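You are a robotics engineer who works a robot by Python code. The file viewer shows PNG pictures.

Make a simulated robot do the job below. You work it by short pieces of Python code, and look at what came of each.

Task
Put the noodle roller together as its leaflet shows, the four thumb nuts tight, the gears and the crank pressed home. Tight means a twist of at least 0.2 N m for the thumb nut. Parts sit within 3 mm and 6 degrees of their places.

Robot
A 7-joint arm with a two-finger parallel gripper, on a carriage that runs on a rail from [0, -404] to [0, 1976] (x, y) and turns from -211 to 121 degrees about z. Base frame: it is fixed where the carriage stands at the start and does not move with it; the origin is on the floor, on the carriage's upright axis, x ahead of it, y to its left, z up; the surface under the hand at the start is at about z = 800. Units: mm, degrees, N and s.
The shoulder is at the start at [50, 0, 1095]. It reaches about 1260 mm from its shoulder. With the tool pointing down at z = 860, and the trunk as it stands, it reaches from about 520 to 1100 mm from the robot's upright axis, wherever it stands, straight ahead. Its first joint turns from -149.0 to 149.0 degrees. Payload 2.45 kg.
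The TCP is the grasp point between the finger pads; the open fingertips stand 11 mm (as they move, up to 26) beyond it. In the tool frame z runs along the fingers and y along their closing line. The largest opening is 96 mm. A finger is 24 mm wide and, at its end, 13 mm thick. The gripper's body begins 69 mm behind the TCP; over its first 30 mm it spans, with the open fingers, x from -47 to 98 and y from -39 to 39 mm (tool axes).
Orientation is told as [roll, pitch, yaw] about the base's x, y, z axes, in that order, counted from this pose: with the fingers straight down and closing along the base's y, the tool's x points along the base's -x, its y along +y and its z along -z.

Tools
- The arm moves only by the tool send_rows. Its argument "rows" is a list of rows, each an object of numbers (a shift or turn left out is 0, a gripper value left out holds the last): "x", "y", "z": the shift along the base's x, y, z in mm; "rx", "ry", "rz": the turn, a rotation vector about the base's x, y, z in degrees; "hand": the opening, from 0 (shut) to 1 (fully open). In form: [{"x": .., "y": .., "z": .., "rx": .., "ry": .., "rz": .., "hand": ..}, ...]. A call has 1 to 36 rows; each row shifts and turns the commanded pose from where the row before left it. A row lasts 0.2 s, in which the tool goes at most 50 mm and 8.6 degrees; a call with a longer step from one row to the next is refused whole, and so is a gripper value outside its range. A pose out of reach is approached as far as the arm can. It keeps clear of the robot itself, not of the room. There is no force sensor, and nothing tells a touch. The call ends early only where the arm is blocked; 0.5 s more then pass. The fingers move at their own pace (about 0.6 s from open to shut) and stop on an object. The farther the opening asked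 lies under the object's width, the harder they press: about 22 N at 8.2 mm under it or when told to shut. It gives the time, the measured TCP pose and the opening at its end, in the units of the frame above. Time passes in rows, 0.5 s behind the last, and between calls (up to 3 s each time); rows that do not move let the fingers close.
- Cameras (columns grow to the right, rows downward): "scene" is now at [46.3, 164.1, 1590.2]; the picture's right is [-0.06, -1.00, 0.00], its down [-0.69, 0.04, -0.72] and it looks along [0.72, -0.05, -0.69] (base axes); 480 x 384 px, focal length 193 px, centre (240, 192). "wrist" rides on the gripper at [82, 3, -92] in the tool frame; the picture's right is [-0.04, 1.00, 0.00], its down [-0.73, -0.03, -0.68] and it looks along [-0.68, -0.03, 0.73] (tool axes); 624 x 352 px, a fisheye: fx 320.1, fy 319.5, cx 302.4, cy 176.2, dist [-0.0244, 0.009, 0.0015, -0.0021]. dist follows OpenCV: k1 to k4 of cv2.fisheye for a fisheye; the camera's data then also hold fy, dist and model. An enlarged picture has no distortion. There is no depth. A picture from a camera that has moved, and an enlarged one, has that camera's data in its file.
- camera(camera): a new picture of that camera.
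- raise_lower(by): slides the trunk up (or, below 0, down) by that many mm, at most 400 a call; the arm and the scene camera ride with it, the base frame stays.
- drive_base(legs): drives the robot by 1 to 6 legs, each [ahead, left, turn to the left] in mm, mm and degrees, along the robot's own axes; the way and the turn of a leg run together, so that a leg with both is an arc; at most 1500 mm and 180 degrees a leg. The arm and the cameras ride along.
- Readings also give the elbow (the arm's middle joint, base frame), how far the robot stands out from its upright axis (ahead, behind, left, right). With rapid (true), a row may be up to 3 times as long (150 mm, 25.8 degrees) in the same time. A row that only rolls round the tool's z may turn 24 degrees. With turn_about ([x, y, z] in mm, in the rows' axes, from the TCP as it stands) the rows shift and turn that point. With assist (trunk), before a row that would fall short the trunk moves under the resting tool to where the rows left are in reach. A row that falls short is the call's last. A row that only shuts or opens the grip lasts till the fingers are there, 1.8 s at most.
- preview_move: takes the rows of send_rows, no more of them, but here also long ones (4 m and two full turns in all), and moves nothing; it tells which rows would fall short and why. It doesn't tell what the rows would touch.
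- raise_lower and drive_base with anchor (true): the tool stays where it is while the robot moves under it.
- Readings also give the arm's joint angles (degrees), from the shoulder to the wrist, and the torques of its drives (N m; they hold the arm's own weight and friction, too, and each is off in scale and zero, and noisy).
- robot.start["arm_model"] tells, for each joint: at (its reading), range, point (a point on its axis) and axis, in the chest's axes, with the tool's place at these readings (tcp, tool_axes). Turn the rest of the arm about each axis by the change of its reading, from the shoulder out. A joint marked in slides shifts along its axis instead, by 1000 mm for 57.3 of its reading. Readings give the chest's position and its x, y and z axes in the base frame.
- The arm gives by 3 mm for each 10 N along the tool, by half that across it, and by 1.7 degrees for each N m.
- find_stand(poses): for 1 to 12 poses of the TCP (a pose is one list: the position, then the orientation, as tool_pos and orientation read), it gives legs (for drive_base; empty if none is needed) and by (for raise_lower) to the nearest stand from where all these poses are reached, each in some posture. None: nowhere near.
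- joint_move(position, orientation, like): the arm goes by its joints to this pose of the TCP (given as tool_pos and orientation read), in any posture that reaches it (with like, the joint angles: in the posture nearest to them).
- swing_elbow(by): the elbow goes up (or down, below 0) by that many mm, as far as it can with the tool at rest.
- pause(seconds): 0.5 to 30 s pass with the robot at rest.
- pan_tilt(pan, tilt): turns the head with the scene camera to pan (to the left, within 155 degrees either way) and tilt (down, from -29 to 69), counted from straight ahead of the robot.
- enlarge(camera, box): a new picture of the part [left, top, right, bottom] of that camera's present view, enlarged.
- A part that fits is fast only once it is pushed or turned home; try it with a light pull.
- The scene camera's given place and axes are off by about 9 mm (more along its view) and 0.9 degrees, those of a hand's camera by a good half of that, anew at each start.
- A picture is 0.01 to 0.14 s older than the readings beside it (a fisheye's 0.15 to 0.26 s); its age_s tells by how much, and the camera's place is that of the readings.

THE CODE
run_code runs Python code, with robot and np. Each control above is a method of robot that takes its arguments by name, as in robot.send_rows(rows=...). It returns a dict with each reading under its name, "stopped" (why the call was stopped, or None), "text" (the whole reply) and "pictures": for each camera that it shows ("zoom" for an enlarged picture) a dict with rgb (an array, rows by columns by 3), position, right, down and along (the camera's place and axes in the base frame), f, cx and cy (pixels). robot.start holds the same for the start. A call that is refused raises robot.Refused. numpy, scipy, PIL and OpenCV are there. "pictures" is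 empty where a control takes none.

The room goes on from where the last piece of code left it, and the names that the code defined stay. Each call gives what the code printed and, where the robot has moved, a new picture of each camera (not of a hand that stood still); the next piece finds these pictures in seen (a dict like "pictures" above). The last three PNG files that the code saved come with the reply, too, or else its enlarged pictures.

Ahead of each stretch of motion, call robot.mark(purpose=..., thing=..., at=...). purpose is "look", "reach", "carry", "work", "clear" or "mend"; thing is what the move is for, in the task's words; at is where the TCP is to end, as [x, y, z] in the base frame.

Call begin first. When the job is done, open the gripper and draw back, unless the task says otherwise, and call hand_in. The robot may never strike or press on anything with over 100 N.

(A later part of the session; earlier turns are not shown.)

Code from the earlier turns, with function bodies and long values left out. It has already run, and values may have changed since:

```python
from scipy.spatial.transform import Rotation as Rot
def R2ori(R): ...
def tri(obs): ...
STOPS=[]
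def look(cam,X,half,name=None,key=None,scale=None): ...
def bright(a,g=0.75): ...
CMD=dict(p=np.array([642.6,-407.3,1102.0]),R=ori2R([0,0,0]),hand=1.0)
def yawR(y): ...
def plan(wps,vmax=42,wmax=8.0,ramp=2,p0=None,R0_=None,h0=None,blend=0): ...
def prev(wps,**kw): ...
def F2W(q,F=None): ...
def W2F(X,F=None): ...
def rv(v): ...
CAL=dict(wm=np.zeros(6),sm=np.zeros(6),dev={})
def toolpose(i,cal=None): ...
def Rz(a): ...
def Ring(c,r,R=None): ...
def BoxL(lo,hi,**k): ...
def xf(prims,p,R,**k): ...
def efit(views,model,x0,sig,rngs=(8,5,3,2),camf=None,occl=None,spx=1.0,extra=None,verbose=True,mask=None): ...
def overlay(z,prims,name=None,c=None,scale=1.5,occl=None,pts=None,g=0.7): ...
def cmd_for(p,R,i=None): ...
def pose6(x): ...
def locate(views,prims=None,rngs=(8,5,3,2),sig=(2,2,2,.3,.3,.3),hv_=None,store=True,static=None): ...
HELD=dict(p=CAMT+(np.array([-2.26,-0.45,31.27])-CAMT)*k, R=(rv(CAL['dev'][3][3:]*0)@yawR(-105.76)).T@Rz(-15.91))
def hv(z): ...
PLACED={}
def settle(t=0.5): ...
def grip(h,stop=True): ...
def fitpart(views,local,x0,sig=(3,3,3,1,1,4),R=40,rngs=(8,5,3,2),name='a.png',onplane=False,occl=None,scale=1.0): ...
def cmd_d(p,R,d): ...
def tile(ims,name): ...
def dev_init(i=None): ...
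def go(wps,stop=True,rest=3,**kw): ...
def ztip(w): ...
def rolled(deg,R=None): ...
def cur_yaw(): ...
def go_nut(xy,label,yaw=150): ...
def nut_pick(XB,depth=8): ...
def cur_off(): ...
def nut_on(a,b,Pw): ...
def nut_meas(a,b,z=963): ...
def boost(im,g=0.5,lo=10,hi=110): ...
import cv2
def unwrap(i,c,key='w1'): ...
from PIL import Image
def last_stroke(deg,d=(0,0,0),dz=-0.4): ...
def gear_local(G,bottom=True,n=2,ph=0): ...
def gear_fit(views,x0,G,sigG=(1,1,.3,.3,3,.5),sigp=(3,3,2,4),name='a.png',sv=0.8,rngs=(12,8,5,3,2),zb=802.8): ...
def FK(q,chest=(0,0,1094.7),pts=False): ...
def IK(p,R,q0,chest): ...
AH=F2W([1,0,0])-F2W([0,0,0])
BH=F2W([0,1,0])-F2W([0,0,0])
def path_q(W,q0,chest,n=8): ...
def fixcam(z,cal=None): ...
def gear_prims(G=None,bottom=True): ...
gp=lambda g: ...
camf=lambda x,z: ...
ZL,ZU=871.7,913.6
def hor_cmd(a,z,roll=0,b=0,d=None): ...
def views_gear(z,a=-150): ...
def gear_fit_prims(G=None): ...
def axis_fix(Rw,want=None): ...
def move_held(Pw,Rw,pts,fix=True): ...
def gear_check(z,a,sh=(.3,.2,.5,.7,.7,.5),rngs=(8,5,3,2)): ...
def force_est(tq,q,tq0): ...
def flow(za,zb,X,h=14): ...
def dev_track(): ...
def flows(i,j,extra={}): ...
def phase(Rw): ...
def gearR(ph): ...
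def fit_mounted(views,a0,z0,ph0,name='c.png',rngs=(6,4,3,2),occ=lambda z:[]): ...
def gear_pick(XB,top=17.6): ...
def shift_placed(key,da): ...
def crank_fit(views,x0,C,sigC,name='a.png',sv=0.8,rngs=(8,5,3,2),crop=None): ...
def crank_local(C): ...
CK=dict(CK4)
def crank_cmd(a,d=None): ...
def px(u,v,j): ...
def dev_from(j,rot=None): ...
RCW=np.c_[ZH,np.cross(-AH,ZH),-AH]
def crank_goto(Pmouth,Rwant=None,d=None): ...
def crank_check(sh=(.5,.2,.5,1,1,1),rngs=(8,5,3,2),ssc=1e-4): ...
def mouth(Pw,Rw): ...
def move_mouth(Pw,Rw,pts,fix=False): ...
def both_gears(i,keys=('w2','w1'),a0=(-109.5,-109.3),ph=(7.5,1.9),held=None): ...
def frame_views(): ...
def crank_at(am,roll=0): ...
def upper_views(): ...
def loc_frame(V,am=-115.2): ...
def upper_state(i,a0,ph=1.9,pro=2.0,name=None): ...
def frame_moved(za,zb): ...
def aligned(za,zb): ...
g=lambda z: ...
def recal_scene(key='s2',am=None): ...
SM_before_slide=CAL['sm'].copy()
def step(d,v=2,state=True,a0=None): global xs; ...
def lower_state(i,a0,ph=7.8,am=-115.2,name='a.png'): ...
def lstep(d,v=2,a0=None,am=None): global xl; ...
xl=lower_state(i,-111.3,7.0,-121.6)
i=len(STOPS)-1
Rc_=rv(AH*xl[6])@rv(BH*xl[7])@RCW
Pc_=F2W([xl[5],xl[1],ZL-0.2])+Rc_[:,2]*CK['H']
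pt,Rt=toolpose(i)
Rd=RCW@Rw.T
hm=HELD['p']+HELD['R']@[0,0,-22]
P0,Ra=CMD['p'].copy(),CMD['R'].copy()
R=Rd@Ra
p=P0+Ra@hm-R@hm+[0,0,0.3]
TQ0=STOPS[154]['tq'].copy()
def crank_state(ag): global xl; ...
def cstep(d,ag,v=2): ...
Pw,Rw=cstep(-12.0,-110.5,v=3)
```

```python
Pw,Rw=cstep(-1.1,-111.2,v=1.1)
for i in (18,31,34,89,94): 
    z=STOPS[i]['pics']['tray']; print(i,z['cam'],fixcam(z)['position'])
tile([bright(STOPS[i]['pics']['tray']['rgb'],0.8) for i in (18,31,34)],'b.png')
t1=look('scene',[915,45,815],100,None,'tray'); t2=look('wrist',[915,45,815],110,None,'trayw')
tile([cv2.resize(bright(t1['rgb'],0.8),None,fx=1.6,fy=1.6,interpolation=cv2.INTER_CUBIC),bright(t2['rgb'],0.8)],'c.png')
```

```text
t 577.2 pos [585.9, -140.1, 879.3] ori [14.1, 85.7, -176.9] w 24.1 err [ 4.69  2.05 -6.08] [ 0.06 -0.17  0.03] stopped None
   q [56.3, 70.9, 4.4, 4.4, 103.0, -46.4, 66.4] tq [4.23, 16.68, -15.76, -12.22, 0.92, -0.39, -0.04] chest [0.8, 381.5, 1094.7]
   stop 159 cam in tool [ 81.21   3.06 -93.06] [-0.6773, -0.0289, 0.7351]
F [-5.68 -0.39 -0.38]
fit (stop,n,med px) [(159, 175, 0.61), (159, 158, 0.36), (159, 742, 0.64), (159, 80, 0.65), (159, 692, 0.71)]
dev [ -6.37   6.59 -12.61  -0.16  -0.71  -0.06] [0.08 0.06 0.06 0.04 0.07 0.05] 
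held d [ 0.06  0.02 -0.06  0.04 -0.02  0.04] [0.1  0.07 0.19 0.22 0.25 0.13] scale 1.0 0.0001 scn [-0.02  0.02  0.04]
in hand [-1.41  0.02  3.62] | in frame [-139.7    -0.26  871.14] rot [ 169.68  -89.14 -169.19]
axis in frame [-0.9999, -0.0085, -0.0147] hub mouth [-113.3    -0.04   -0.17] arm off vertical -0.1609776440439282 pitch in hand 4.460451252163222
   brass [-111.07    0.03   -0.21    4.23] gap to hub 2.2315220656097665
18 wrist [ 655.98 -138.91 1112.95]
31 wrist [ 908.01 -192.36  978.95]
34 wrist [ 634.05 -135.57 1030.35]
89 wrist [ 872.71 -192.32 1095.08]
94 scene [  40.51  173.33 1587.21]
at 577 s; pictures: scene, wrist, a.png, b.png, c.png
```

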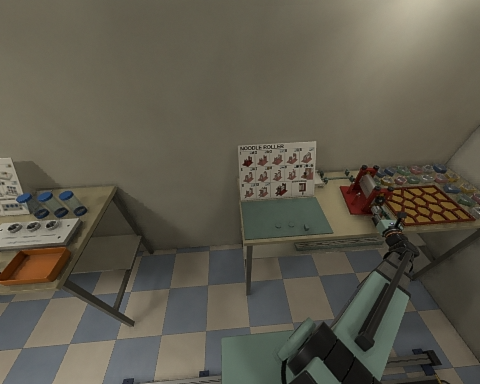

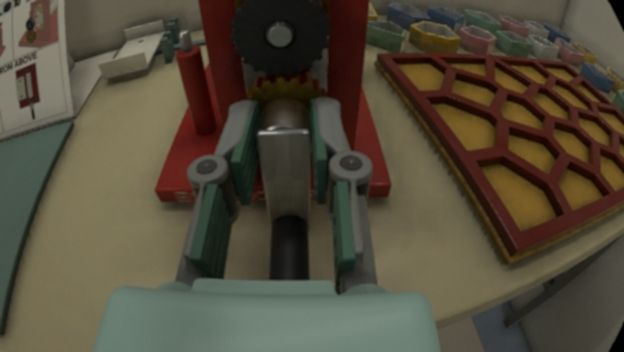

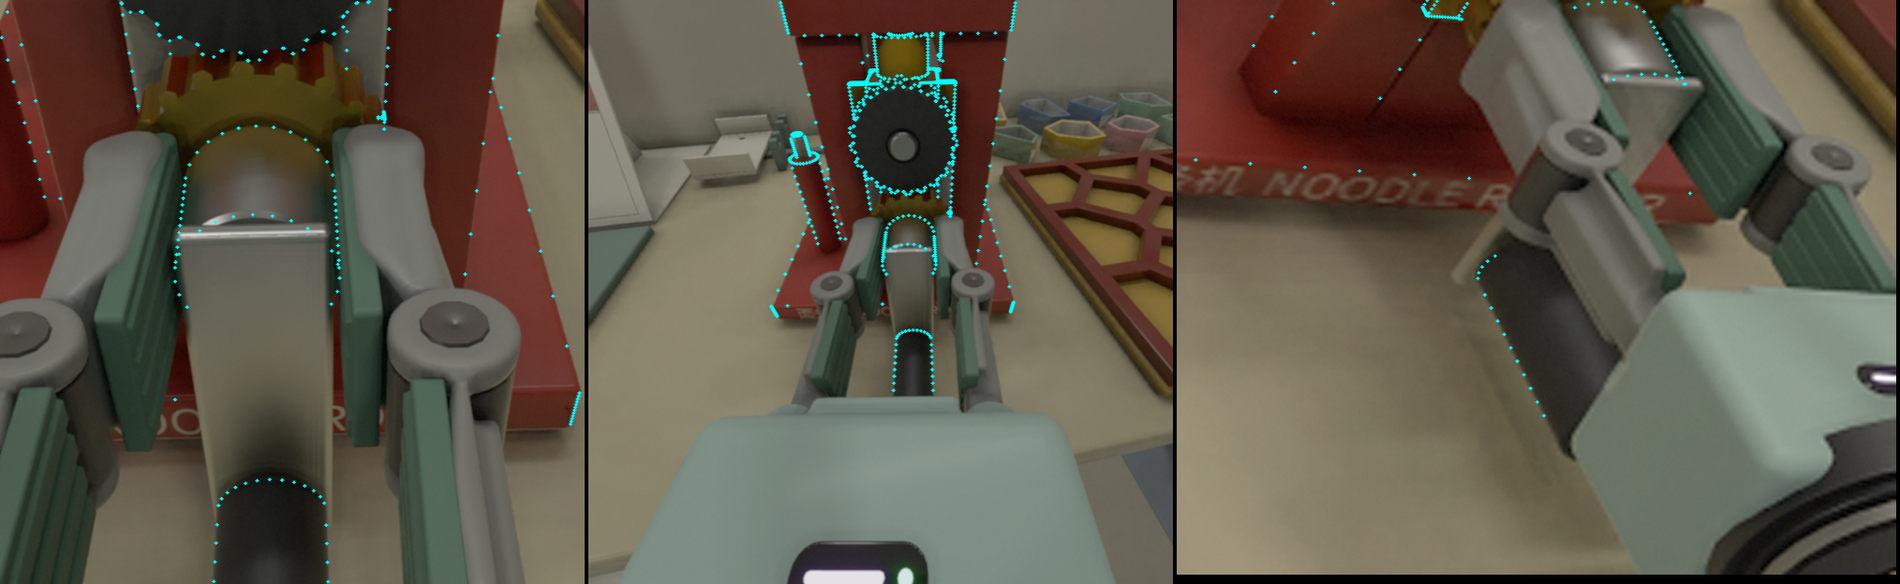

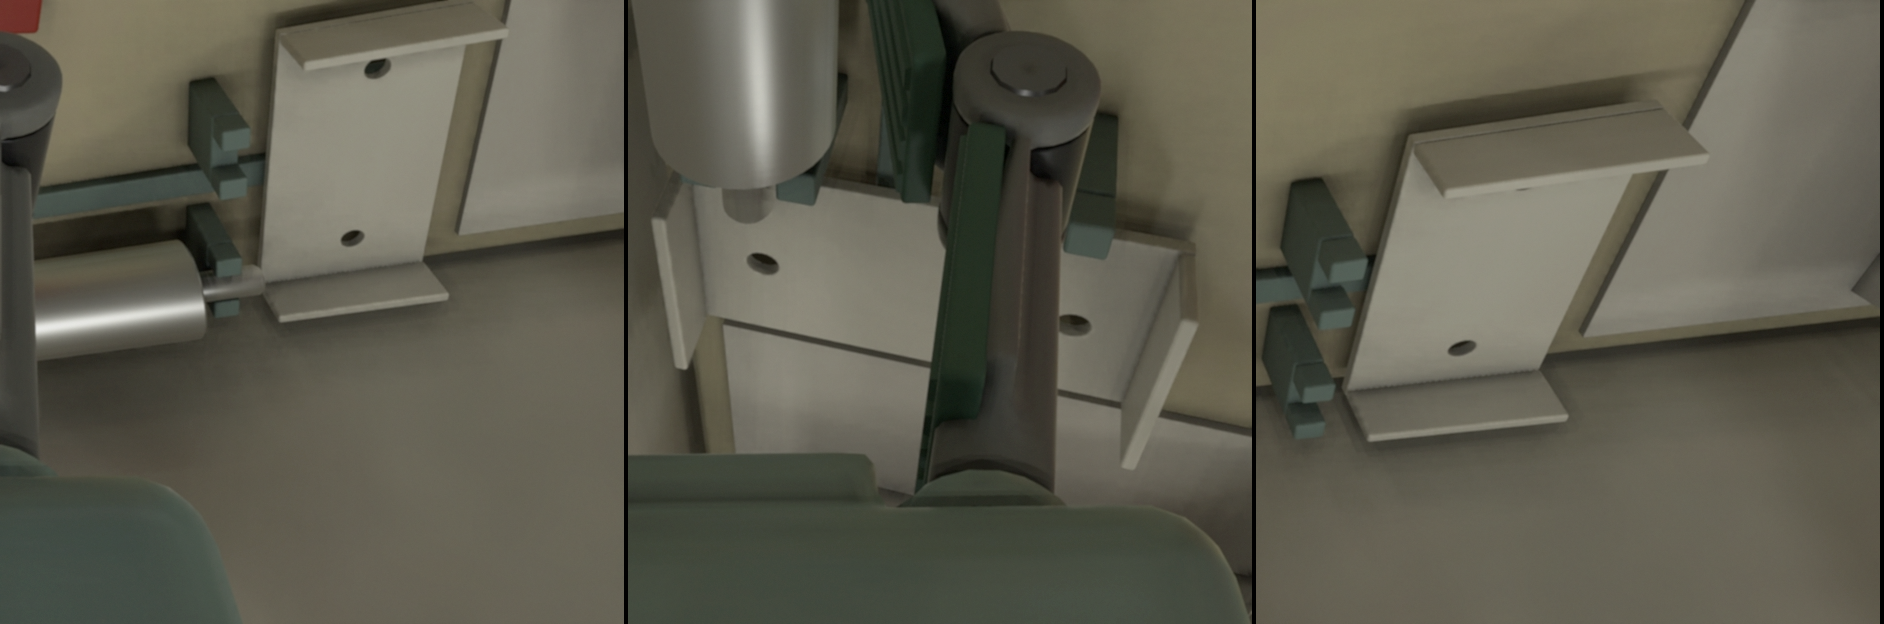

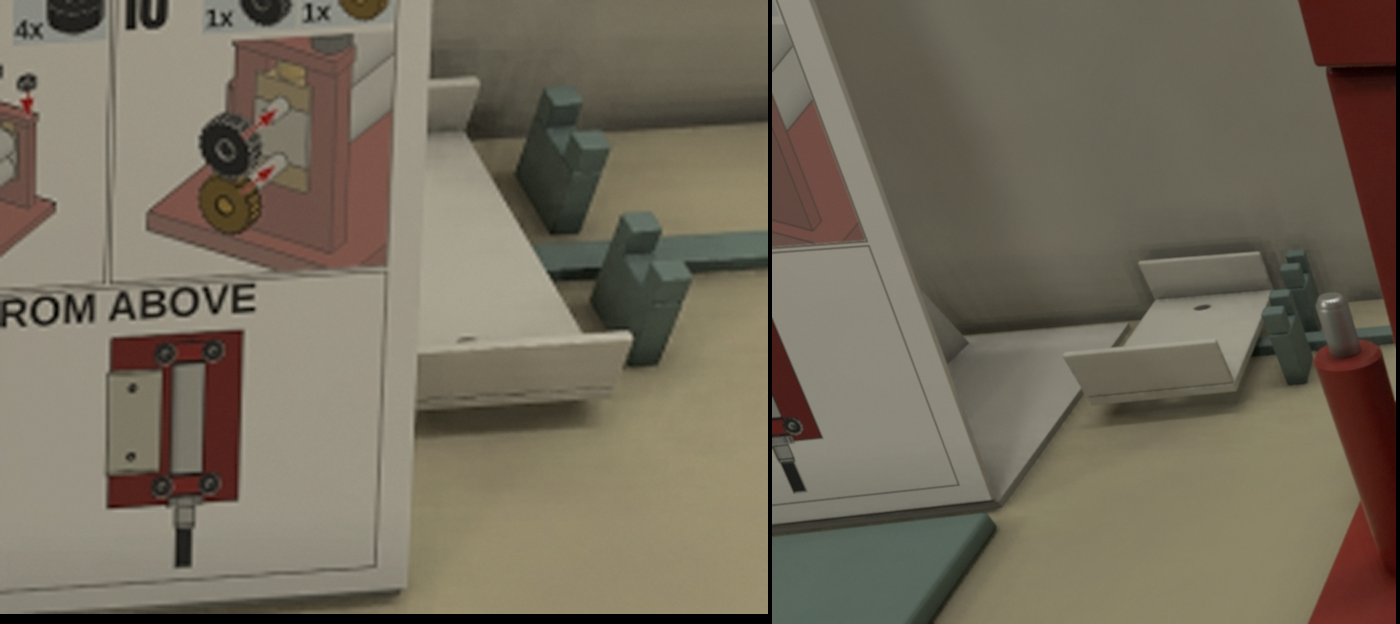

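```python
sA=dict(STOPS[101]['scene'],stop=101,cam='scene'); 
zl=robot.enlarge(camera='scene',box=[285,130,345,205])['pictures']['zoom']; zl['stop']=159; zl['cam']='scene'
print([ (k,v['cam']) for k,v in STOPS[0]['pics'].items()])
im0=STOPS[94]['scene']['rgb']; 
tile([bright(zl['rgb'],0.8),cv2.resize(bright(im0,0.8)[135:215,225:285],None,fx=6,fy=6,interpolation=cv2.INTER_CUBIC),cv2.resize(bright(STOPS[94]['pics']['tray']['rgb'],0.8),None,fx=1.3,fy=1.3)],'a.png')
tile([bright(STOPS[89]['pics']['tray']['rgb'],0.8),cv2.resize(bright(STOPS[96]['wrist']['rgb'],0.7)[:300,:300],None,fx=2,fy=2,interpolation=cv2.INTER_CUBIC)],'b.png'); print(zl['rgb'].shape)
```

```text
[('frame', 'wrist'), ('fingL', 'wrist'), ('fingR', 'wrist'), ('s_frame', 'scene'), ('s_m1', 'scene'), ('s_m2', 'scene'), ('s_roll', 'scene')]
(384, 480, 3)
at 577 s; pictures: a.png, b.png
```

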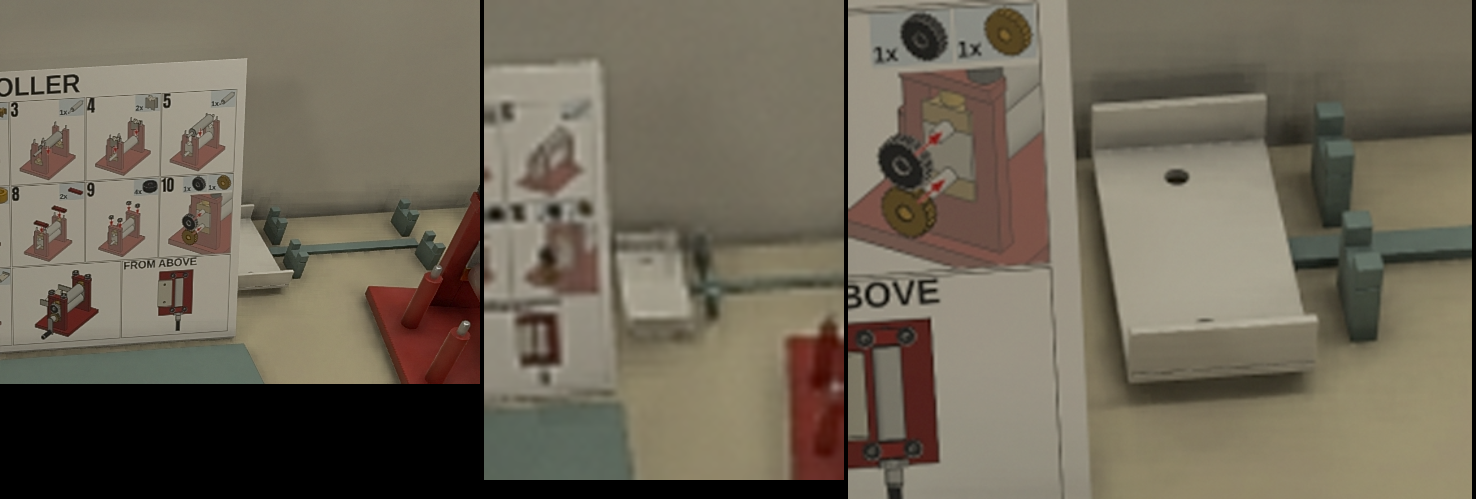

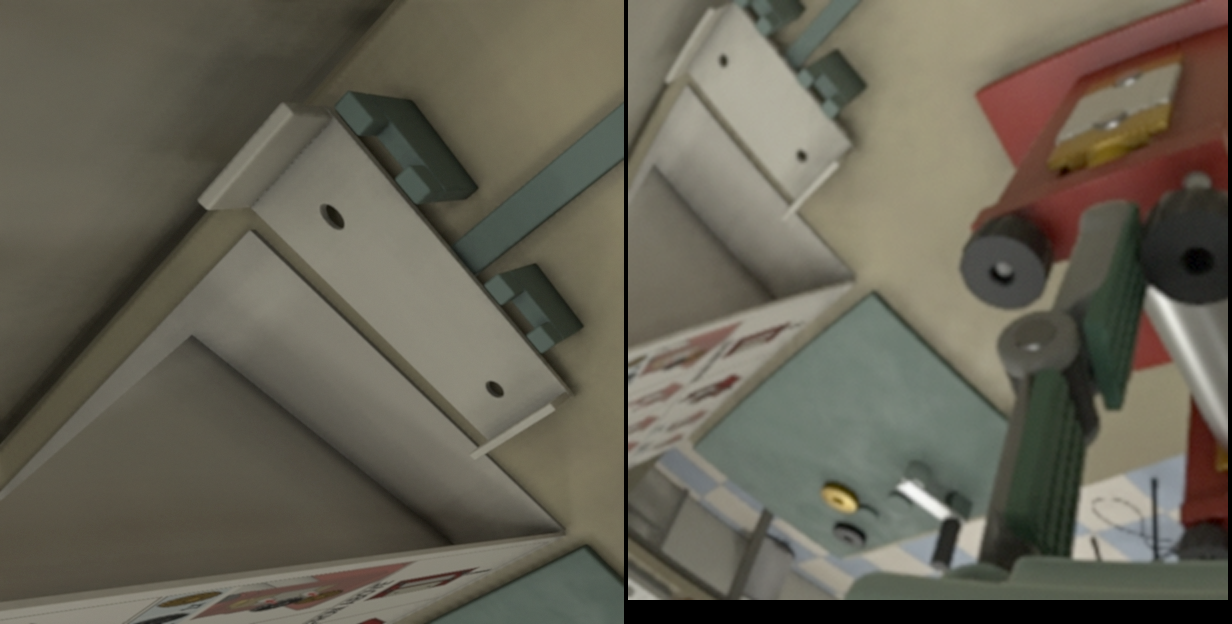

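```python
C={i:fixcam(STOPS[i]['pics']['tray']) for i in (18,31,34,89,94)}
CALB=dict(CAL,sm=SM_before_slide); czl=fixcam(zl,CALB); c94=fixcam(dict(STOPS[94]['scene'],stop=94,cam='scene'))
s94=lambda u,v:((u-848)/1.3,v/1.3)
pts=dict(hn=[(C[18],377,68),(C[89],494,388),(C[31],1074-628,325)],hf=[(C[18],352,238),(C[89],332,216),(C[31],763-628,263),(C[34],1462-1256,347),(C[94],*s94(1177,177))],
 nR=[(C[18],305,62),(C[89],553,409),(C[34],1447-1256,192),(C[94],*s94(1316,319))],nL=[(C[18],505,32),(C[89],473,459),(C[34],1705-1256,154),(C[94],*s94(1131,330))],
 fR=[(C[18],280,317),(C[89],285,104),(C[34],1370-1256,436),(C[94],*s94(1265,97))],fL=[(C[18],447,295),(C[89],201,205),(C[34],1565-1256,416),(C[94],*s94(1092,105))],
 leafB=[(C[89],567,532),(czl,235,335),(c94,225+(617-484)/6,135+397/6)],leafT=[(czl,247,59),(c94,225+(601-484)/6,135+61/6)],
 cradN=[(C[18],232,131),(C[89],540,338),(C[34],1343-1256,258),(C[94],*s94(1364,259))])
for k_,o in pts.items(): print(k_,tri(o))
```

```text
hn (array([878.87,  34.48, 808.47]), [0.56, 1.08, 0.9])
hf (array([963.4 ,  34.74, 807.58]), [0.16, 0.72, 0.89, 0.99, 0.56])
nR (array([857.71,  -0.45, 827.56]), [0.85, 0.25, 0.11, 0.67])
nL (array([858.27,  64.46, 827.61]), [0.71, 0.43, 0.79, 0.87])
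fR (array([984.72,  -0.57, 825.76]), [0.55, 0.51, 0.99, 1.15])
fL (array([984.33,  64.73, 826.83]), [0.66, 0.24, 0.96, 1.52])
leafB (array([788.59,  84.79, 795.65]), [0.95, 2.18, 2.88])
leafT (array([ 945.46,   83.56, 1056.2 ]), [1.78, 1.78])
cradN (array([885.02, -22.59, 825.97]), [1.9, 0.7, 2.08, 3.46])
at 577 s; pictures: none, as the robot has not moved
```

```python
TK=dict(L=63.7,wl=30.,wr=35.1,t=3.5,tf=3.5,Hf=19.5,hx=42.19,rh=4.6)
def tray_local(T):
    """origin: between the holes, on the plate's upper face; x along the holes, y to the left"""
    P=[BoxL([-T['L'],-T['wr'],-T['t']],[T['L'],T['wl'],0],rb=0.3)]
    for s in(-1,1):
        P+=[BoxL([s*(T['L']-T['tf']),-T['wr'],0],[s*T['L'],T['wl'],T['Hf']],rb=0.3),Ring([s*T['hx'],0,0.02],T['rh'])]
    return P
def multi_fit(local,views,x0,C,sigC,sigp=(3,3,3,1,1,3),name='a.png',sv=0.8,rngs=(8,5,3,2),occl=None,show=None):
    ids=[id(v) for v in views]; keys=list(C); nv=len(views); n=6+len(keys); oc=occl or hv
    def model(x,z):
        g=dict(zip(keys,x[6:n])); j=ids.index(id(z)); p,R=pose6(x[:6]); return xf(local(g),p+x[n+3*j:n+3+3*j],R)
    X0=np.r_[x0,[C[k] for k in keys],np.zeros(3*nv)]; S=np.r_[sigp,sigC,np.full(3*nv,sv)]
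    x,sd=efit(views,model,X0,S,rngs=rngs,occl=oc); g=dict(zip(keys,x[6:n])); print(x[:6],sd[:6],{k:round(float(v),2) for k,v in g.items()},sd[6:n],'\n',x[n:].reshape(-1,3))
    tile([overlay(z,model(x,z),occl=oc(z),scale=1 if z['cam']=='wrist' else 1.6,g=0.8) for z in (show or views)],name); return x[:6],g
crad=[BoxL([879,-27,794],[917,-15,827],use=False),BoxL([934,-27,794],[972,-15,827],use=False)]
TV=[STOPS[i]['pics']['tray'] for i in (18,34,89,94)]
XT,TK=multi_fit(tray_local,TV,[921.1,34.6,808,0,0,0.1],TK,[1,1,1,1,1,1,.05,.5],occl=lambda z:hv(z)+crad,show=[TV[0],TV[2],TV[3]])
```

```text
fit (stop,n,med px) [(18, 328, 0.41), (34, 342, 0.44), (89, 321, 0.32), (94, 342, 0.4)]
[921.36  35.03 807.38   0.29   0.13  -0.23] [0.53 0.43 0.55 0.1  0.05 0.03] {'L': 64.37, 'wl': 30.18, 'wr': 36.15, 't': 3.75, 'tf': 3.68, 'Hf': 20.03, 'hx': 42.21, 'rh': 4.39} [0.09 0.08 0.09 0.11 0.08 0.08 0.04 0.04] 
 [[-0.17 -0.12  0.23]
 [ 0.37  0.48 -0.54]
 [-0.09 -0.19 -0.26]
 [-0.1  -0.14  0.53]]
at 577 s; pictures: a.png
```

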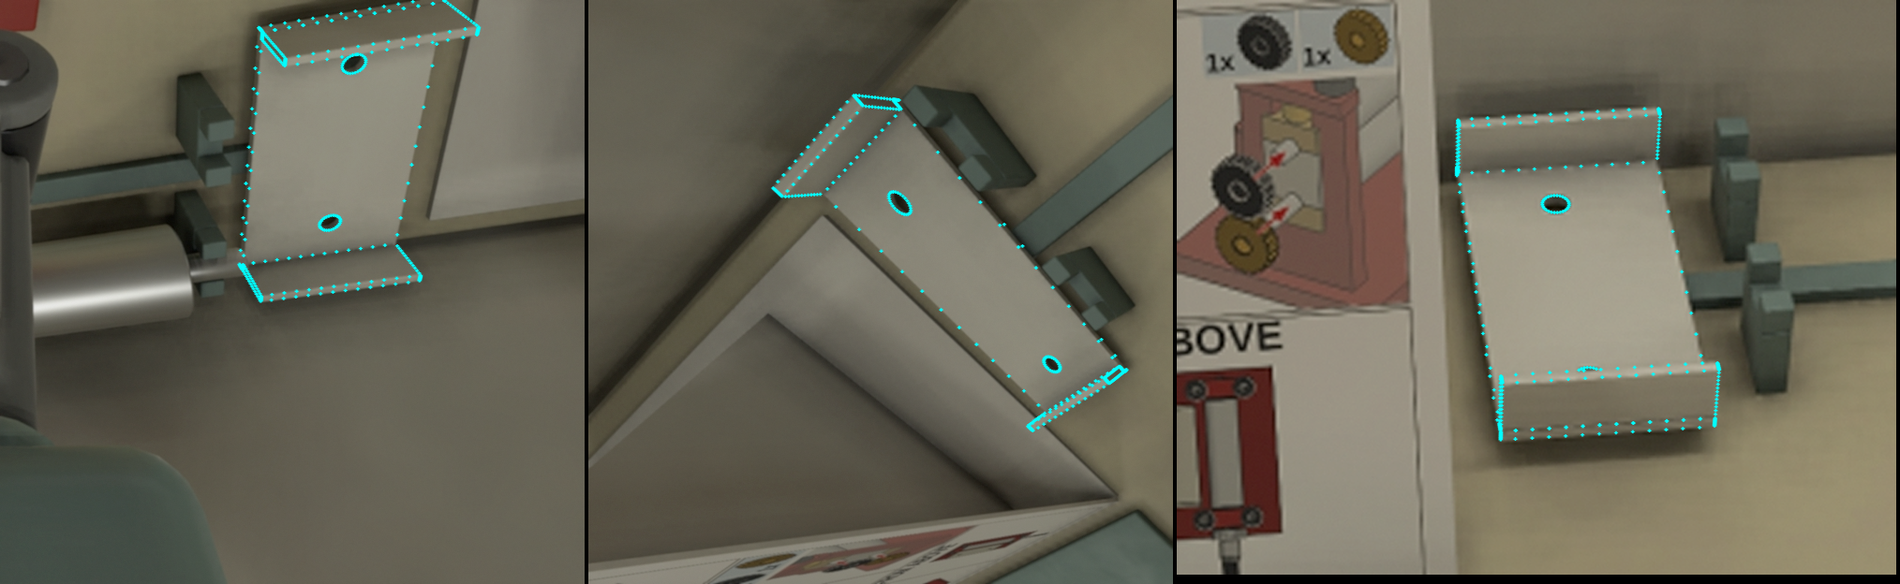

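```python
DEVT=np.r_[3.8,2.5,-8.0,-0.05,-0.2,-0.25]
pgT=np.array([XT[0]-TK['L']+TK['tf']/2,28.5,XT[2]+3+ztip(4)]); RgT=yawR(90+XT[5]); pT,RT=cmd_d(pgT-RgT@[0,-0.45,0],RgT,DEVT); RT=yawR(R2ori(RT)[2])
P1,R1=CMD['p']+AH*(6.8-34),CMD['R'].copy()
CH=STOPS[-1]['chest']; q1=IK(P1,R1,STOPS[-1]['q'],CH); pre=pT+[0,-4,75]; q2=IK(pre,RT,[23,90,10,10,0,-90,-114],CH); print(q1,q2)
def wrist_of(p,R): return p-R[:,2]*216.6
w1,w2=wrist_of(P1,R1),wrist_of(pre,RT)
def pose_at(f):
    g=f; cps=np.array([w1,w1+[40,40,190],w2+[-190,-20,130],w2]); b=np.array([(1-g)**3,3*g*(1-g)**2,3*g*g*(1-g),g**3]); wc=b@cps
    dv=wc-(CH+[50,0,0]); j1=-np.degrees(np.arctan2(dv[1],dv[0])); j2=90+np.degrees(np.arctan2(dv[2],np.hypot(*dv[:2]))); sl=(np.linalg.norm(dv)-460)/2/1000*57.296
    s=min(1,f/0.62); s=s*s*(3-2*s)*0.5+s*0.5
    q=np.array([j1,j2,sl,sl,q1[4]*(1-s),q1[5]*(1-s)+s*-j2,q1[6]+(q2[6]-q1[6])*min(1,f/0.97)]); P,R=FK(q,CH); return P,R,q
fs=np.linspace(0,1,17); PP=[pose_at(f) for f in fs]; e0=P1-PP[0][0]; e1=pre-PP[-1][0]; print(e0,e1)
Wt=[(P+e0*(1-f)+e1*f,R) for f,(P,R,q) in zip(fs,PP)][1:-1]+[(pre,RT)]
for (P,R),(_,_,q) in zip(Wt,PP[1:]): print(P.round(0),'tip',(P+R@[0,0,26]).round(0),'cam',(P+R@[90,10,-98]).round(0),q.round(0))
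PL=plan([(P1,R1,None,22)]+Wt,wmax=8.4,p0=CMD['p']+AH*6.8); print(len(PL))
```

```text
[ 58.57  70.96   3.77   3.77 101.43 -48.58  67.17] [  24.1    92.66   12.08   12.08    0.01  -92.66 -114.12]
[ 0.01 -0.06 -0.08] [ 0.08 -0.02 -0.02]
[ 566. -114.  913.] tip [ 592. -117.  910.] cam [ 482.  -83. 1012.] [ 57.  74.   3.   3.  95. -50.  55.]
[581. -85. 931.] tip [607. -85. 927.] cam [ 500.  -35. 1025.] [ 55.  78.   3.   3.  86. -53.  44.]
[594. -54. 940.] tip [619. -52. 932.] cam [ 512.   10. 1023.] [ 53.  81.   3.   3.  75. -57.  32.]
[603. -27. 940.] tip [626. -23. 928.] cam [ 514.   43. 1010.] [ 51.  84.   3.   3.  63. -62.  20.]
[605.  -7. 934.] tip [625.  -2. 918.] cam [507.  59. 995.] [ 48.  87.   4.   4.  50. -68.   9.]
[603.   2. 928.] tip [618.   8. 908.] cam [496.  56. 987.] [ 45.  90.   4.   4.  38. -75.  -3.]
[598.   3. 926.] tip [609.   8. 903.] cam [488.  40. 991.] [ 43.  92.   5.   5.  26. -81. -15.]
[596.  -3. 931.] tip [603.   1. 906.] cam [ 489.   17. 1007.] [ 40.  94.   5.   5.  15. -87. -26.]
[602. -10. 941.] tip [605.  -8. 915.] cam [ 502.   -6. 1029.] [ 37.  95.   6.   6.   6. -93. -38.]
[620. -13. 952.] tip [620. -13. 926.] cam [ 530.  -27. 1050.] [ 35.  96.   7.   7.   0. -96. -50.]
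[660.  -6. 961.] tip [660.  -6. 935.] cam [ 576.  -41. 1059.] [ 32.  97.   8.   8.   0. -97. -61.]
[700.   1. 964.] tip [700.   1. 938.] cam [ 627.  -53. 1062.] [ 30.  97.   9.   9.   0. -97. -73.]
[740.   7. 962.] tip [740.   7. 936.] cam [ 682.  -62. 1060.] [ 29.  96.   9.   9.   0. -96. -85.]
[780.  13. 954.] tip [780.  13. 928.] cam [ 739.  -68. 1052.] [ 27.  95.  10.  10.   0. -95. -96.]
[818.  18. 940.] tip [818.  18. 914.] cam [ 797.  -70. 1038.] [  25.   94.   11.   11.    0.  -94. -108.]
[855.  22. 919.] tip [855.  22. 893.] cam [ 845.  -68. 1017.] [  24.   93.   12.   12.    0.  -93. -114.]
38
at 577 s; pictures: none, as the robot has not moved
```

```python
def pose_at(f):
    g=f; cps=np.array([w1,w1+[5,50,190],w2+[-190,-20,130],w2]); b=np.array([(1-g)**3,3*g*(1-g)**2,3*g*g*(1-g),g**3]); wc=b@cps
    dv=wc-(CH+[50,0,0]); j1=-np.degrees(np.arctan2(dv[1],dv[0])); j2=90+np.degrees(np.arctan2(dv[2],np.hypot(*dv[:2]))); sl=(np.linalg.norm(dv)-460)/2/1000*57.296
    s=min(1,f/0.62); s=s*s*(3-2*s)*0.5+s*0.5
    q=np.array([j1,j2,sl,sl,q1[4]*(1-s),q1[5]*(1-s)+s*-j2,q1[6]+(q2[6]-q1[6])*min(1,f/0.97)]); P,R=FK(q,CH); return P,R,q
PP=[pose_at(f) for f in fs]; print(min(p_[2][2] for p_ in PP))
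Wt=[(P+e0*(1-f)+e1*f,R,(24/96 if 0.3<f<0.33 else None)) for f,(P,R,q) in zip(fs,PP)][1:-1]+[(pre,RT)]
go([(CMD['p']+AH*6.8,CMD['R'],None,3)],stop=False)
robot.mark(purpose='clear',thing='crank',at=[float(v) for v in P1])
grip(38/96,stop=False); go([(P1,R1,None,22)],stop=False)
robot.mark(purpose='reach',thing='tray',at=[float(v) for v in pgT])
print(len(plan(Wt,wmax=8.45)))
go(Wt,stop=False,wmax=8.45); settle(0.6); dev_init(); i=len(STOPS)-1
v1=look('wrist',XT[:3]+[-25,0,0],85,None,'tray'); s1=look('scene',F2W([-125,0,870]),75,None,'s1'); s2=look('scene',[870,50,930],170,None,'s3')
tile([overlay(v1,xf(tray_local(TK),*pose6(XT)),occl=hv(v1),scale=1),cv2.resize(bright(s1['rgb'],0.7),None,fx=1.3,fy=1.3,interpolation=cv2.INTER_CUBIC),cv2.resize(bright(s2['rgb'],0.7),None,fx=1.3,fy=1.3,interpolation=cv2.INTER_CUBIC)],'a.png')
```

```text
2.9111539690054657
t 578.3 pos [588.0, -141.4, 879.1] ori [14.0, 85.6, -176.9] w 24.1 err [ 0.1   1.99 -6.28] [ 0.06 -0.07  0.13] stopped None
   q [56.2, 71.0, 4.5, 4.5, 102.9, -46.4, 66.5] tq [0.55, 18.71, -8.73, -7.17, 1.27, -0.26, 0.01] chest [0.3, 381.6, 1094.7]
t 579.1 pos [589.8, -141.1, 880.4] ori [13.9, 85.7, -177.3] w 38.8 err [ 1.9   2.29 -4.98] [ 0.07 -0.17 -0.17] stopped None
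   q [56.0, 71.1, 4.4, 4.4, 103.2, -45.8, 66.4] tq [1.05, 16.46, -11.11, -9.5, 1.25, -0.48, -0.02] chest [0.4, 381.5, 1094.7]
t 580.2 pos [555.6, -136.6, 879.7] ori [14.4, 85.7, -176.9] w 38.8 err [ 1.13  0.6  -5.68] [ 0.03 -0.17 -0.27] stopped None
   q [58.5, 70.3, 3.8, 3.8, 102.6, -48.2, 66.1] tq [1.88, 16.28, -12.11, -9.23, 1.08, -0.61, -0.06] chest [0.4, 381.5, 1094.7]
36
t 588.0 pos [854.1, 23.6, 913.0] ori [0.2, 0.3, 89.8] w 24.0 err [-0.49  1.6  -6.05] [-0.3   0.2  -0.22] stopped None
   q [24.2, 92.2, 12.1, 12.1, -0.4, -92.4, -113.7] tq [1.45, 25.63, 3.82, 2.74, 0.26, 0.2, -0.1] chest [0.4, 381.5, 1094.7]
t 588.6 pos [854.1, 23.6, 912.8] ori [0.1, 0.3, 89.8] w 24.0 err [-0.49  1.6  -6.25] [-0.3   0.1  -0.22] stopped None
   q [24.2, 92.2, 12.1, 12.1, -0.4, -92.3, -113.6] tq [1.07, 25.88, 2.83, 2.15, 0.11, 0.02, -0.06] chest [0.4, 381.5, 1094.7]
   stop 160
at 589 s; pictures: scene, wrist, a.png
```

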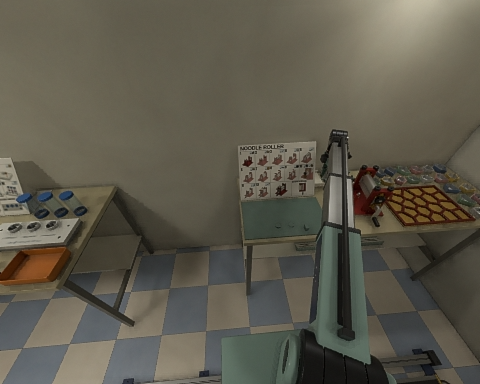

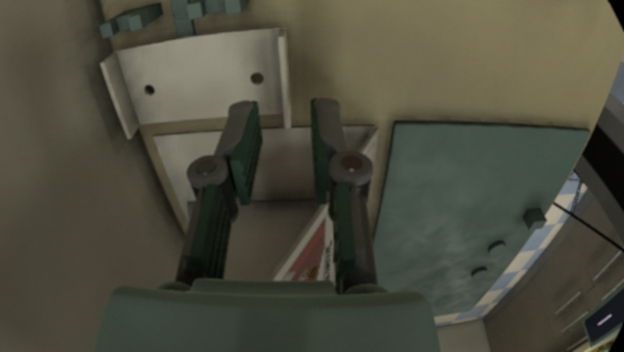

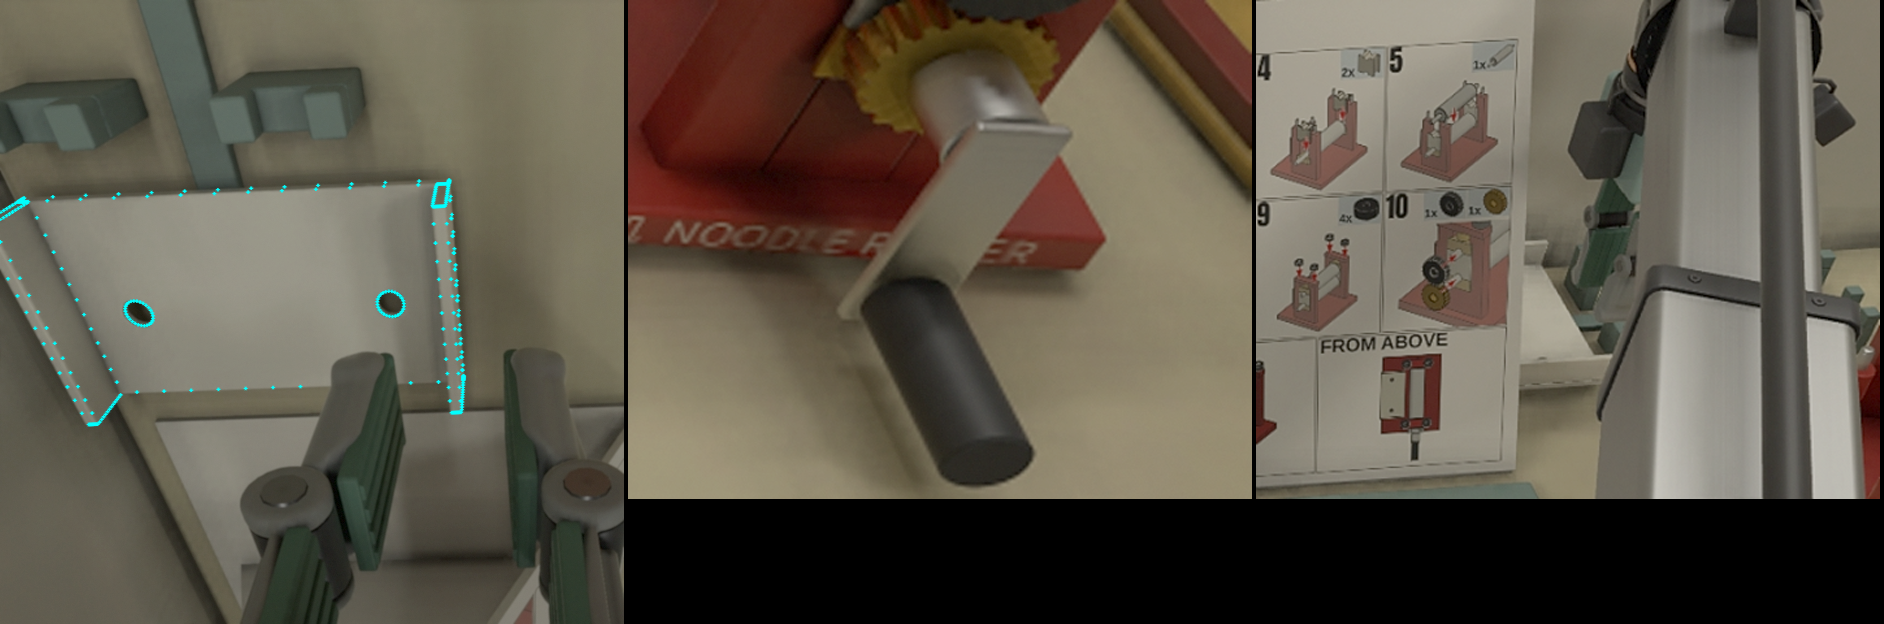

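```python
import inspect
print(STOPS[-1]['id'],CAL['dev'][160],toolpose(160))
XT2=fitpart([v1],tray_local(TK),XT,sig=(3,3,1.0,.3,.3,2),R=0,name='a.png',scale=1.3)
print(XT2-XT)
Image.fromarray(STOPS[160]['wrist']['rgb']).resize((1248,704)).save('b.png')
Image.fromarray(STOPS[160]['scene']['rgb']).resize((1200,960)).save('c.png')
```

```text
160 [ 0.11  2.07 -8.06 -0.23  0.25 -0.51] (array([854.69,  24.08, 910.99]), array([[-0.01, -1.  , -0.  ],
       [-1.  ,  0.01, -0.  ],
       [ 0.  ,  0.  , -1.  ]]))
fit (stop,n,med px) [(160, 328, 0.38)]
part [921.16  34.58 808.44   0.53   0.06  -0.19] +- [0.05 0.07 0.17 0.19 0.13 0.05]
[-0.2  -0.46  1.05  0.24 -0.07  0.04]
at 589 s; pictures: a.png, b.png, c.png
```

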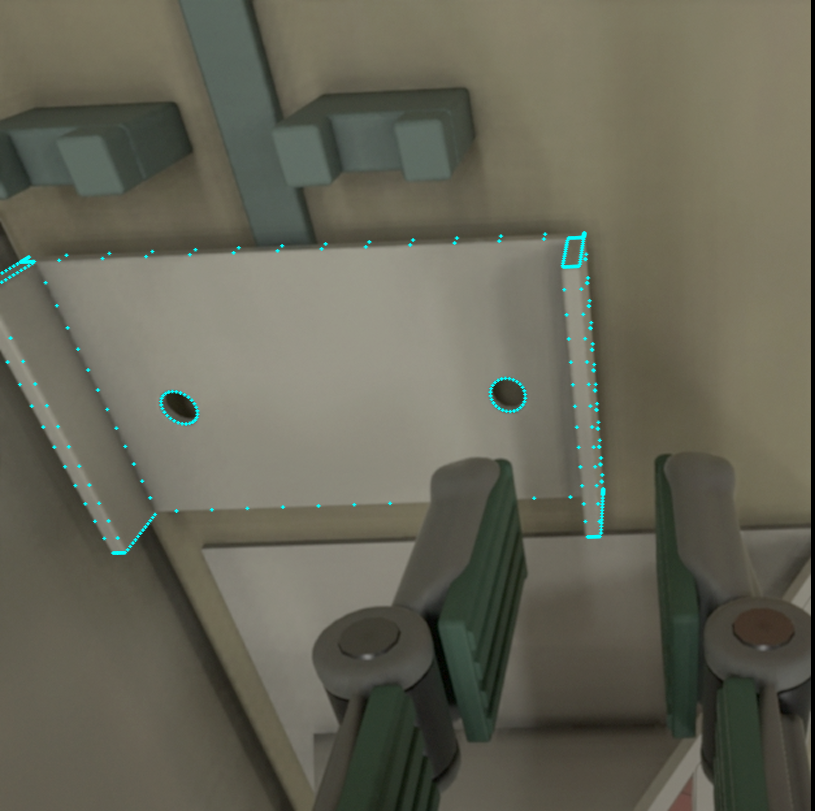

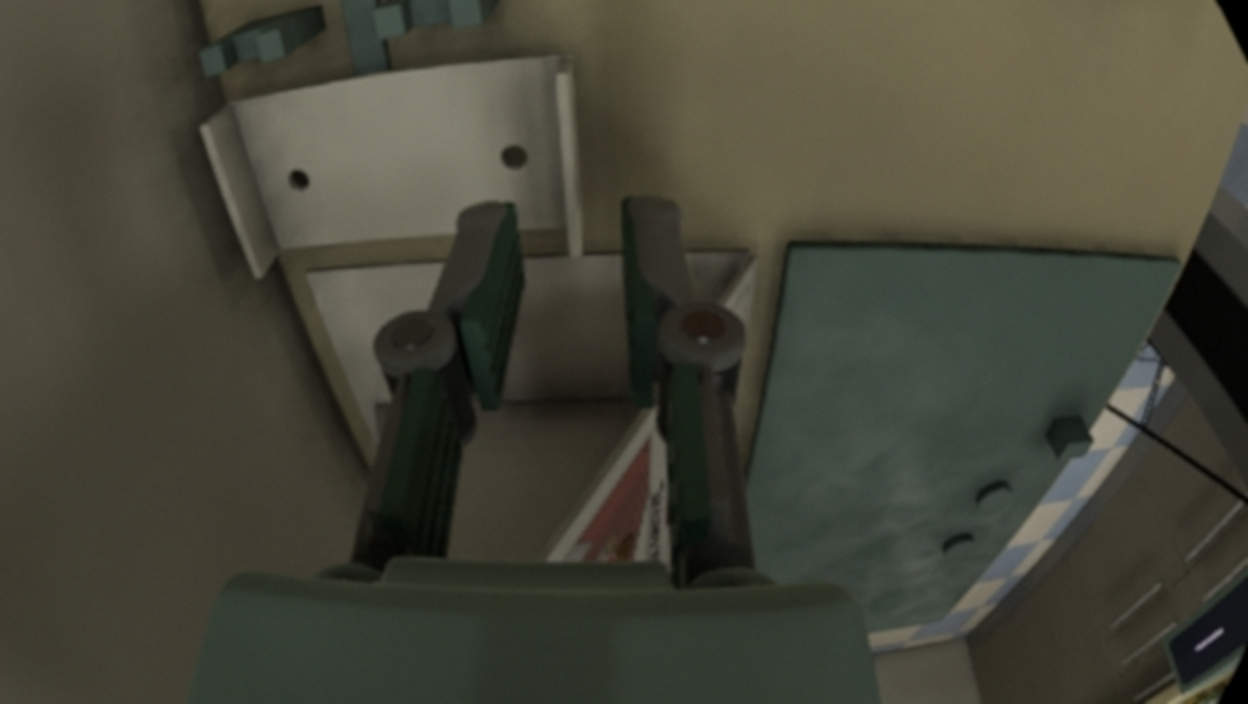

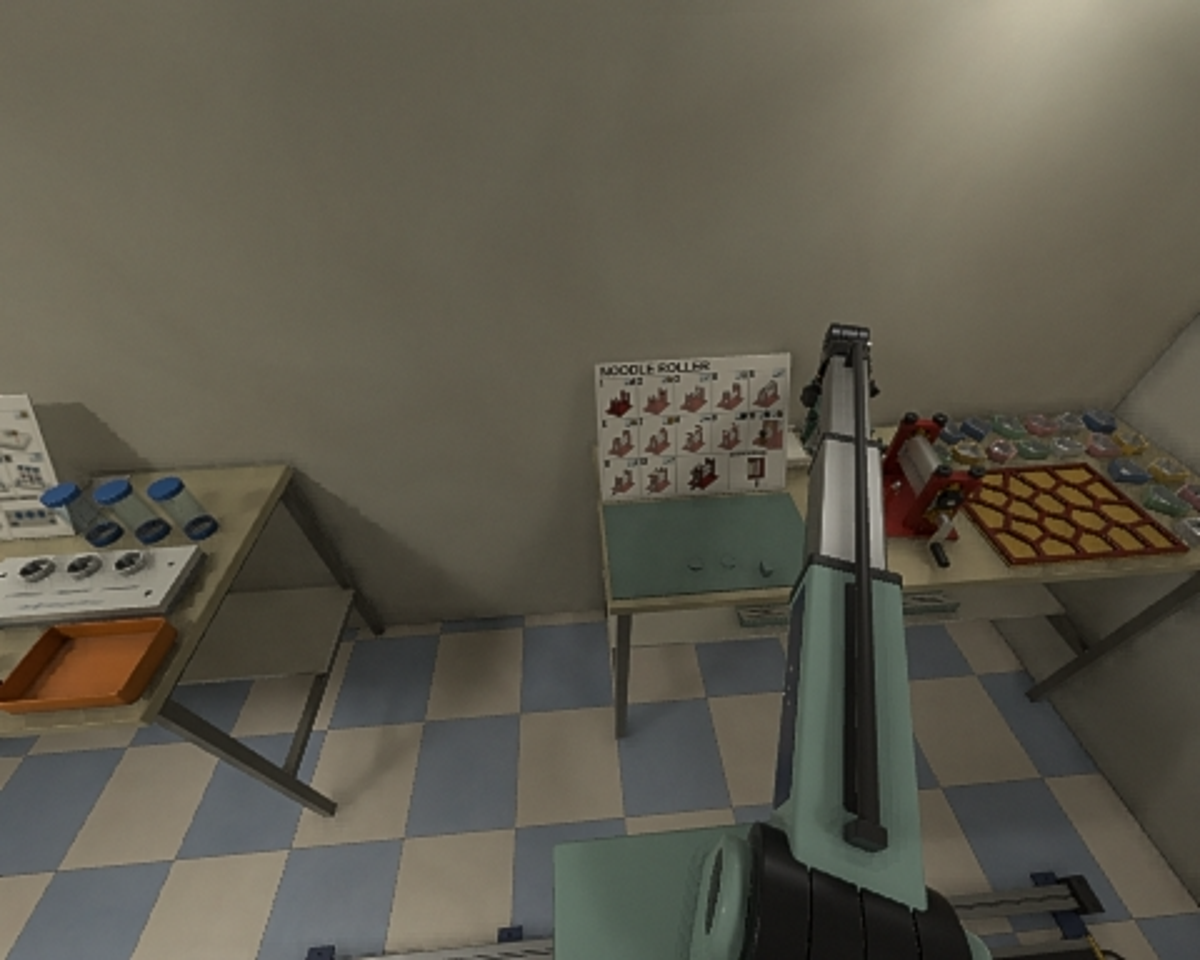

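```python
XT=XT2.copy(); XT[2]=808.0; XT[3:5]=0
pT,RT=pose6(XT)
Rg=Rz(XT[5])@CMD['R']
print(ztip(3.7),ztip(24))
pf=pT+RT@np.array([-(TK['L']-TK['tf']/2),-5.5,3.0+ztip(3.7)])
pgT=pf-Rg@np.array([0,-0.45,0]); print(pgT)
pc,Rc=cmd_for(pgT,Rg); print(pc)
robot.mark(purpose='reach',thing='tray',at=[float(v) for v in pc])
W=[(pc+np.array([0,0,30]),Rc,None,22),(pc+np.array([0,0,6]),Rc,None,12),(pc,Rc,None,5)]
prev(W)
go(W); dev_track()
v2=look('wrist',pT+np.array([-25,0,8]),75,None,'tray')
print(CAL['dev'][len(STOPS)-1])
d=locate([v2],xf(tray_local(TK),pT,RT),sig=(2,2,2,.3,.3,.3),hv_=hv)
overlay(v2,xf(tray_local(TK),pT,RT),'a.png',occl=hv(v2),scale=1.3)
p,R=toolpose(len(STOPS)-1); print(p,pgT,'tray in tool',R.T@(pT-p))
```

```text
25.647010037351638 26.27372099467163
[858.17  29.28 836.65]
[858.06  27.21 844.71]
8 every row is in reach
t 590.8 pos [858.0, 28.0, 839.7] ori [-0.4, -0.2, 90.0] w 23.6 err [-0.06  0.79 -5.01] [-0.03 -0.15 -0.34] stopped None
   q [23.9, 87.5, 12.1, 12.1, 0.2, -87.2, -113.7] tq [1.75, 23.15, 0.92, -0.67, 0.13, 0.09, -0.11] chest [0.1, 380.1, 1095.6]
   stop 161 cam in tool [ 80.89   2.87 -90.21] [-0.6773, -0.0278, 0.7352]
[ 0.53  1.27 -6.82 -0.23  0.25 -0.51]
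fit (stop,n,med px) [(161, 241, 0.52)]
dev 161 [ 1.47  3.41 -8.42 -0.32  0.65 -0.8 ] +- [0.09 0.18 0.39 0.21 0.18 0.08] read [-0.06  0.79 -5.01]
[859.53  30.62 836.29] [858.17  29.28 836.65] tray in tool [ -4.49 -61.79  27.85]
at 591 s; pictures: scene, wrist, a.png
```

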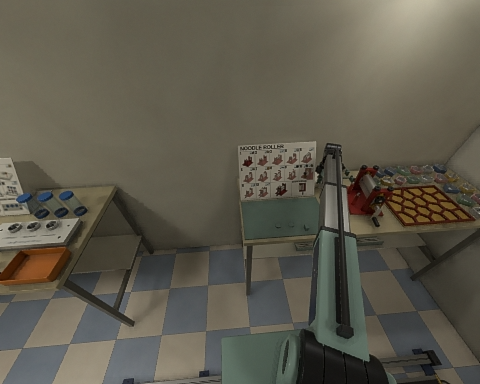

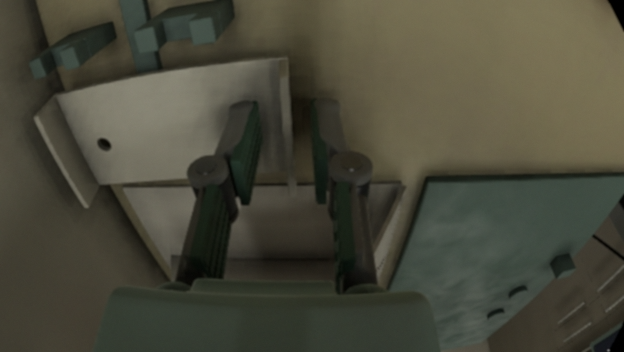

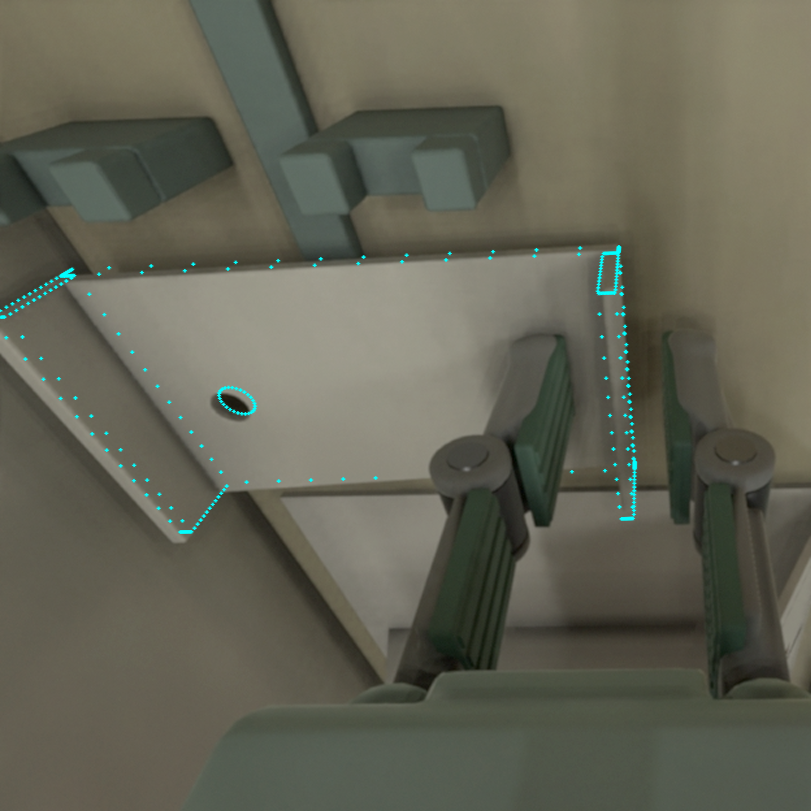

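```python
dev_track()
best=None
for dz in (0,1.5,3):
  for dy in (0,1.5,3):
    x0=XT+np.array([0,dy,dz,0,0,0])
    x=fitpart([v2],tray_local(TK),x0,sig=(3,3,3,1,1,2),R=0,rngs=(12,8,5,3,2),name=None)
print(XT)
overlay(v2,xf(tray_local(TK),*pose6(x)),'a.png',occl=hv(v2),scale=1.6)
p,R=toolpose(161); print(p,R.T@(x[:3]-p))
```

```text
fit (stop,n,med px) [(161, 304, 0.36)]
part [920.3   32.63 812.11   0.31  -2.21   0.04] +- [0.07 0.09 0.2  0.19 0.18 0.07]
fit (stop,n,med px) [(161, 306, 0.38)]
part [920.33  32.67 811.98   0.28  -2.33   0.01] +- [0.07 0.09 0.21 0.19 0.19 0.07]
fit (stop,n,med px) [(161, 300, 0.39)]
part [920.29  32.63 812.18   0.54  -2.09   0.06] +- [0.07 0.1  0.18 0.25 0.16 0.07]
fit (stop,n,med px) [(161, 298, 0.33)]
part [920.37  32.75 811.76   0.18  -2.54  -0.06] +- [0.07 0.1  0.21 0.19 0.2  0.08]
fit (stop,n,med px) [(161, 298, 0.33)]
part [920.37  32.75 811.76   0.18  -2.54  -0.06] +- [0.07 0.1  0.22 0.19 0.2  0.08]
fit (stop,n,med px) [(161, 287, 0.39)]
part [920.3   32.81 812.2    0.12  -2.1   -0.13] +- [0.07 0.11 0.18 0.21 0.17 0.09]
fit (stop,n,med px) [(161, 298, 0.33)]
part [920.37  32.74 811.78   0.18  -2.52  -0.06] +- [0.07 0.1  0.22 0.19 0.2  0.08]
fit (stop,n,med px) [(161, 298, 0.33)]
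part [920.37  32.75 811.77   0.18  -2.53  -0.06] +- [0.07 0.1  0.21 0.19 0.2  0.08]
fit (stop,n,med px) [(161, 213, 0.82)]
part [920.49  35.87 814.24  -1.07   0.42  -1.97] +- [0.09 0.13 0.23 0.22 0.21 0.1 ]
[921.16  34.58 808.     0.     0.    -0.19]
[858.59  28.48 837.89] [ -7.58 -61.88  23.64]
at 591 s; pictures: a.png
```

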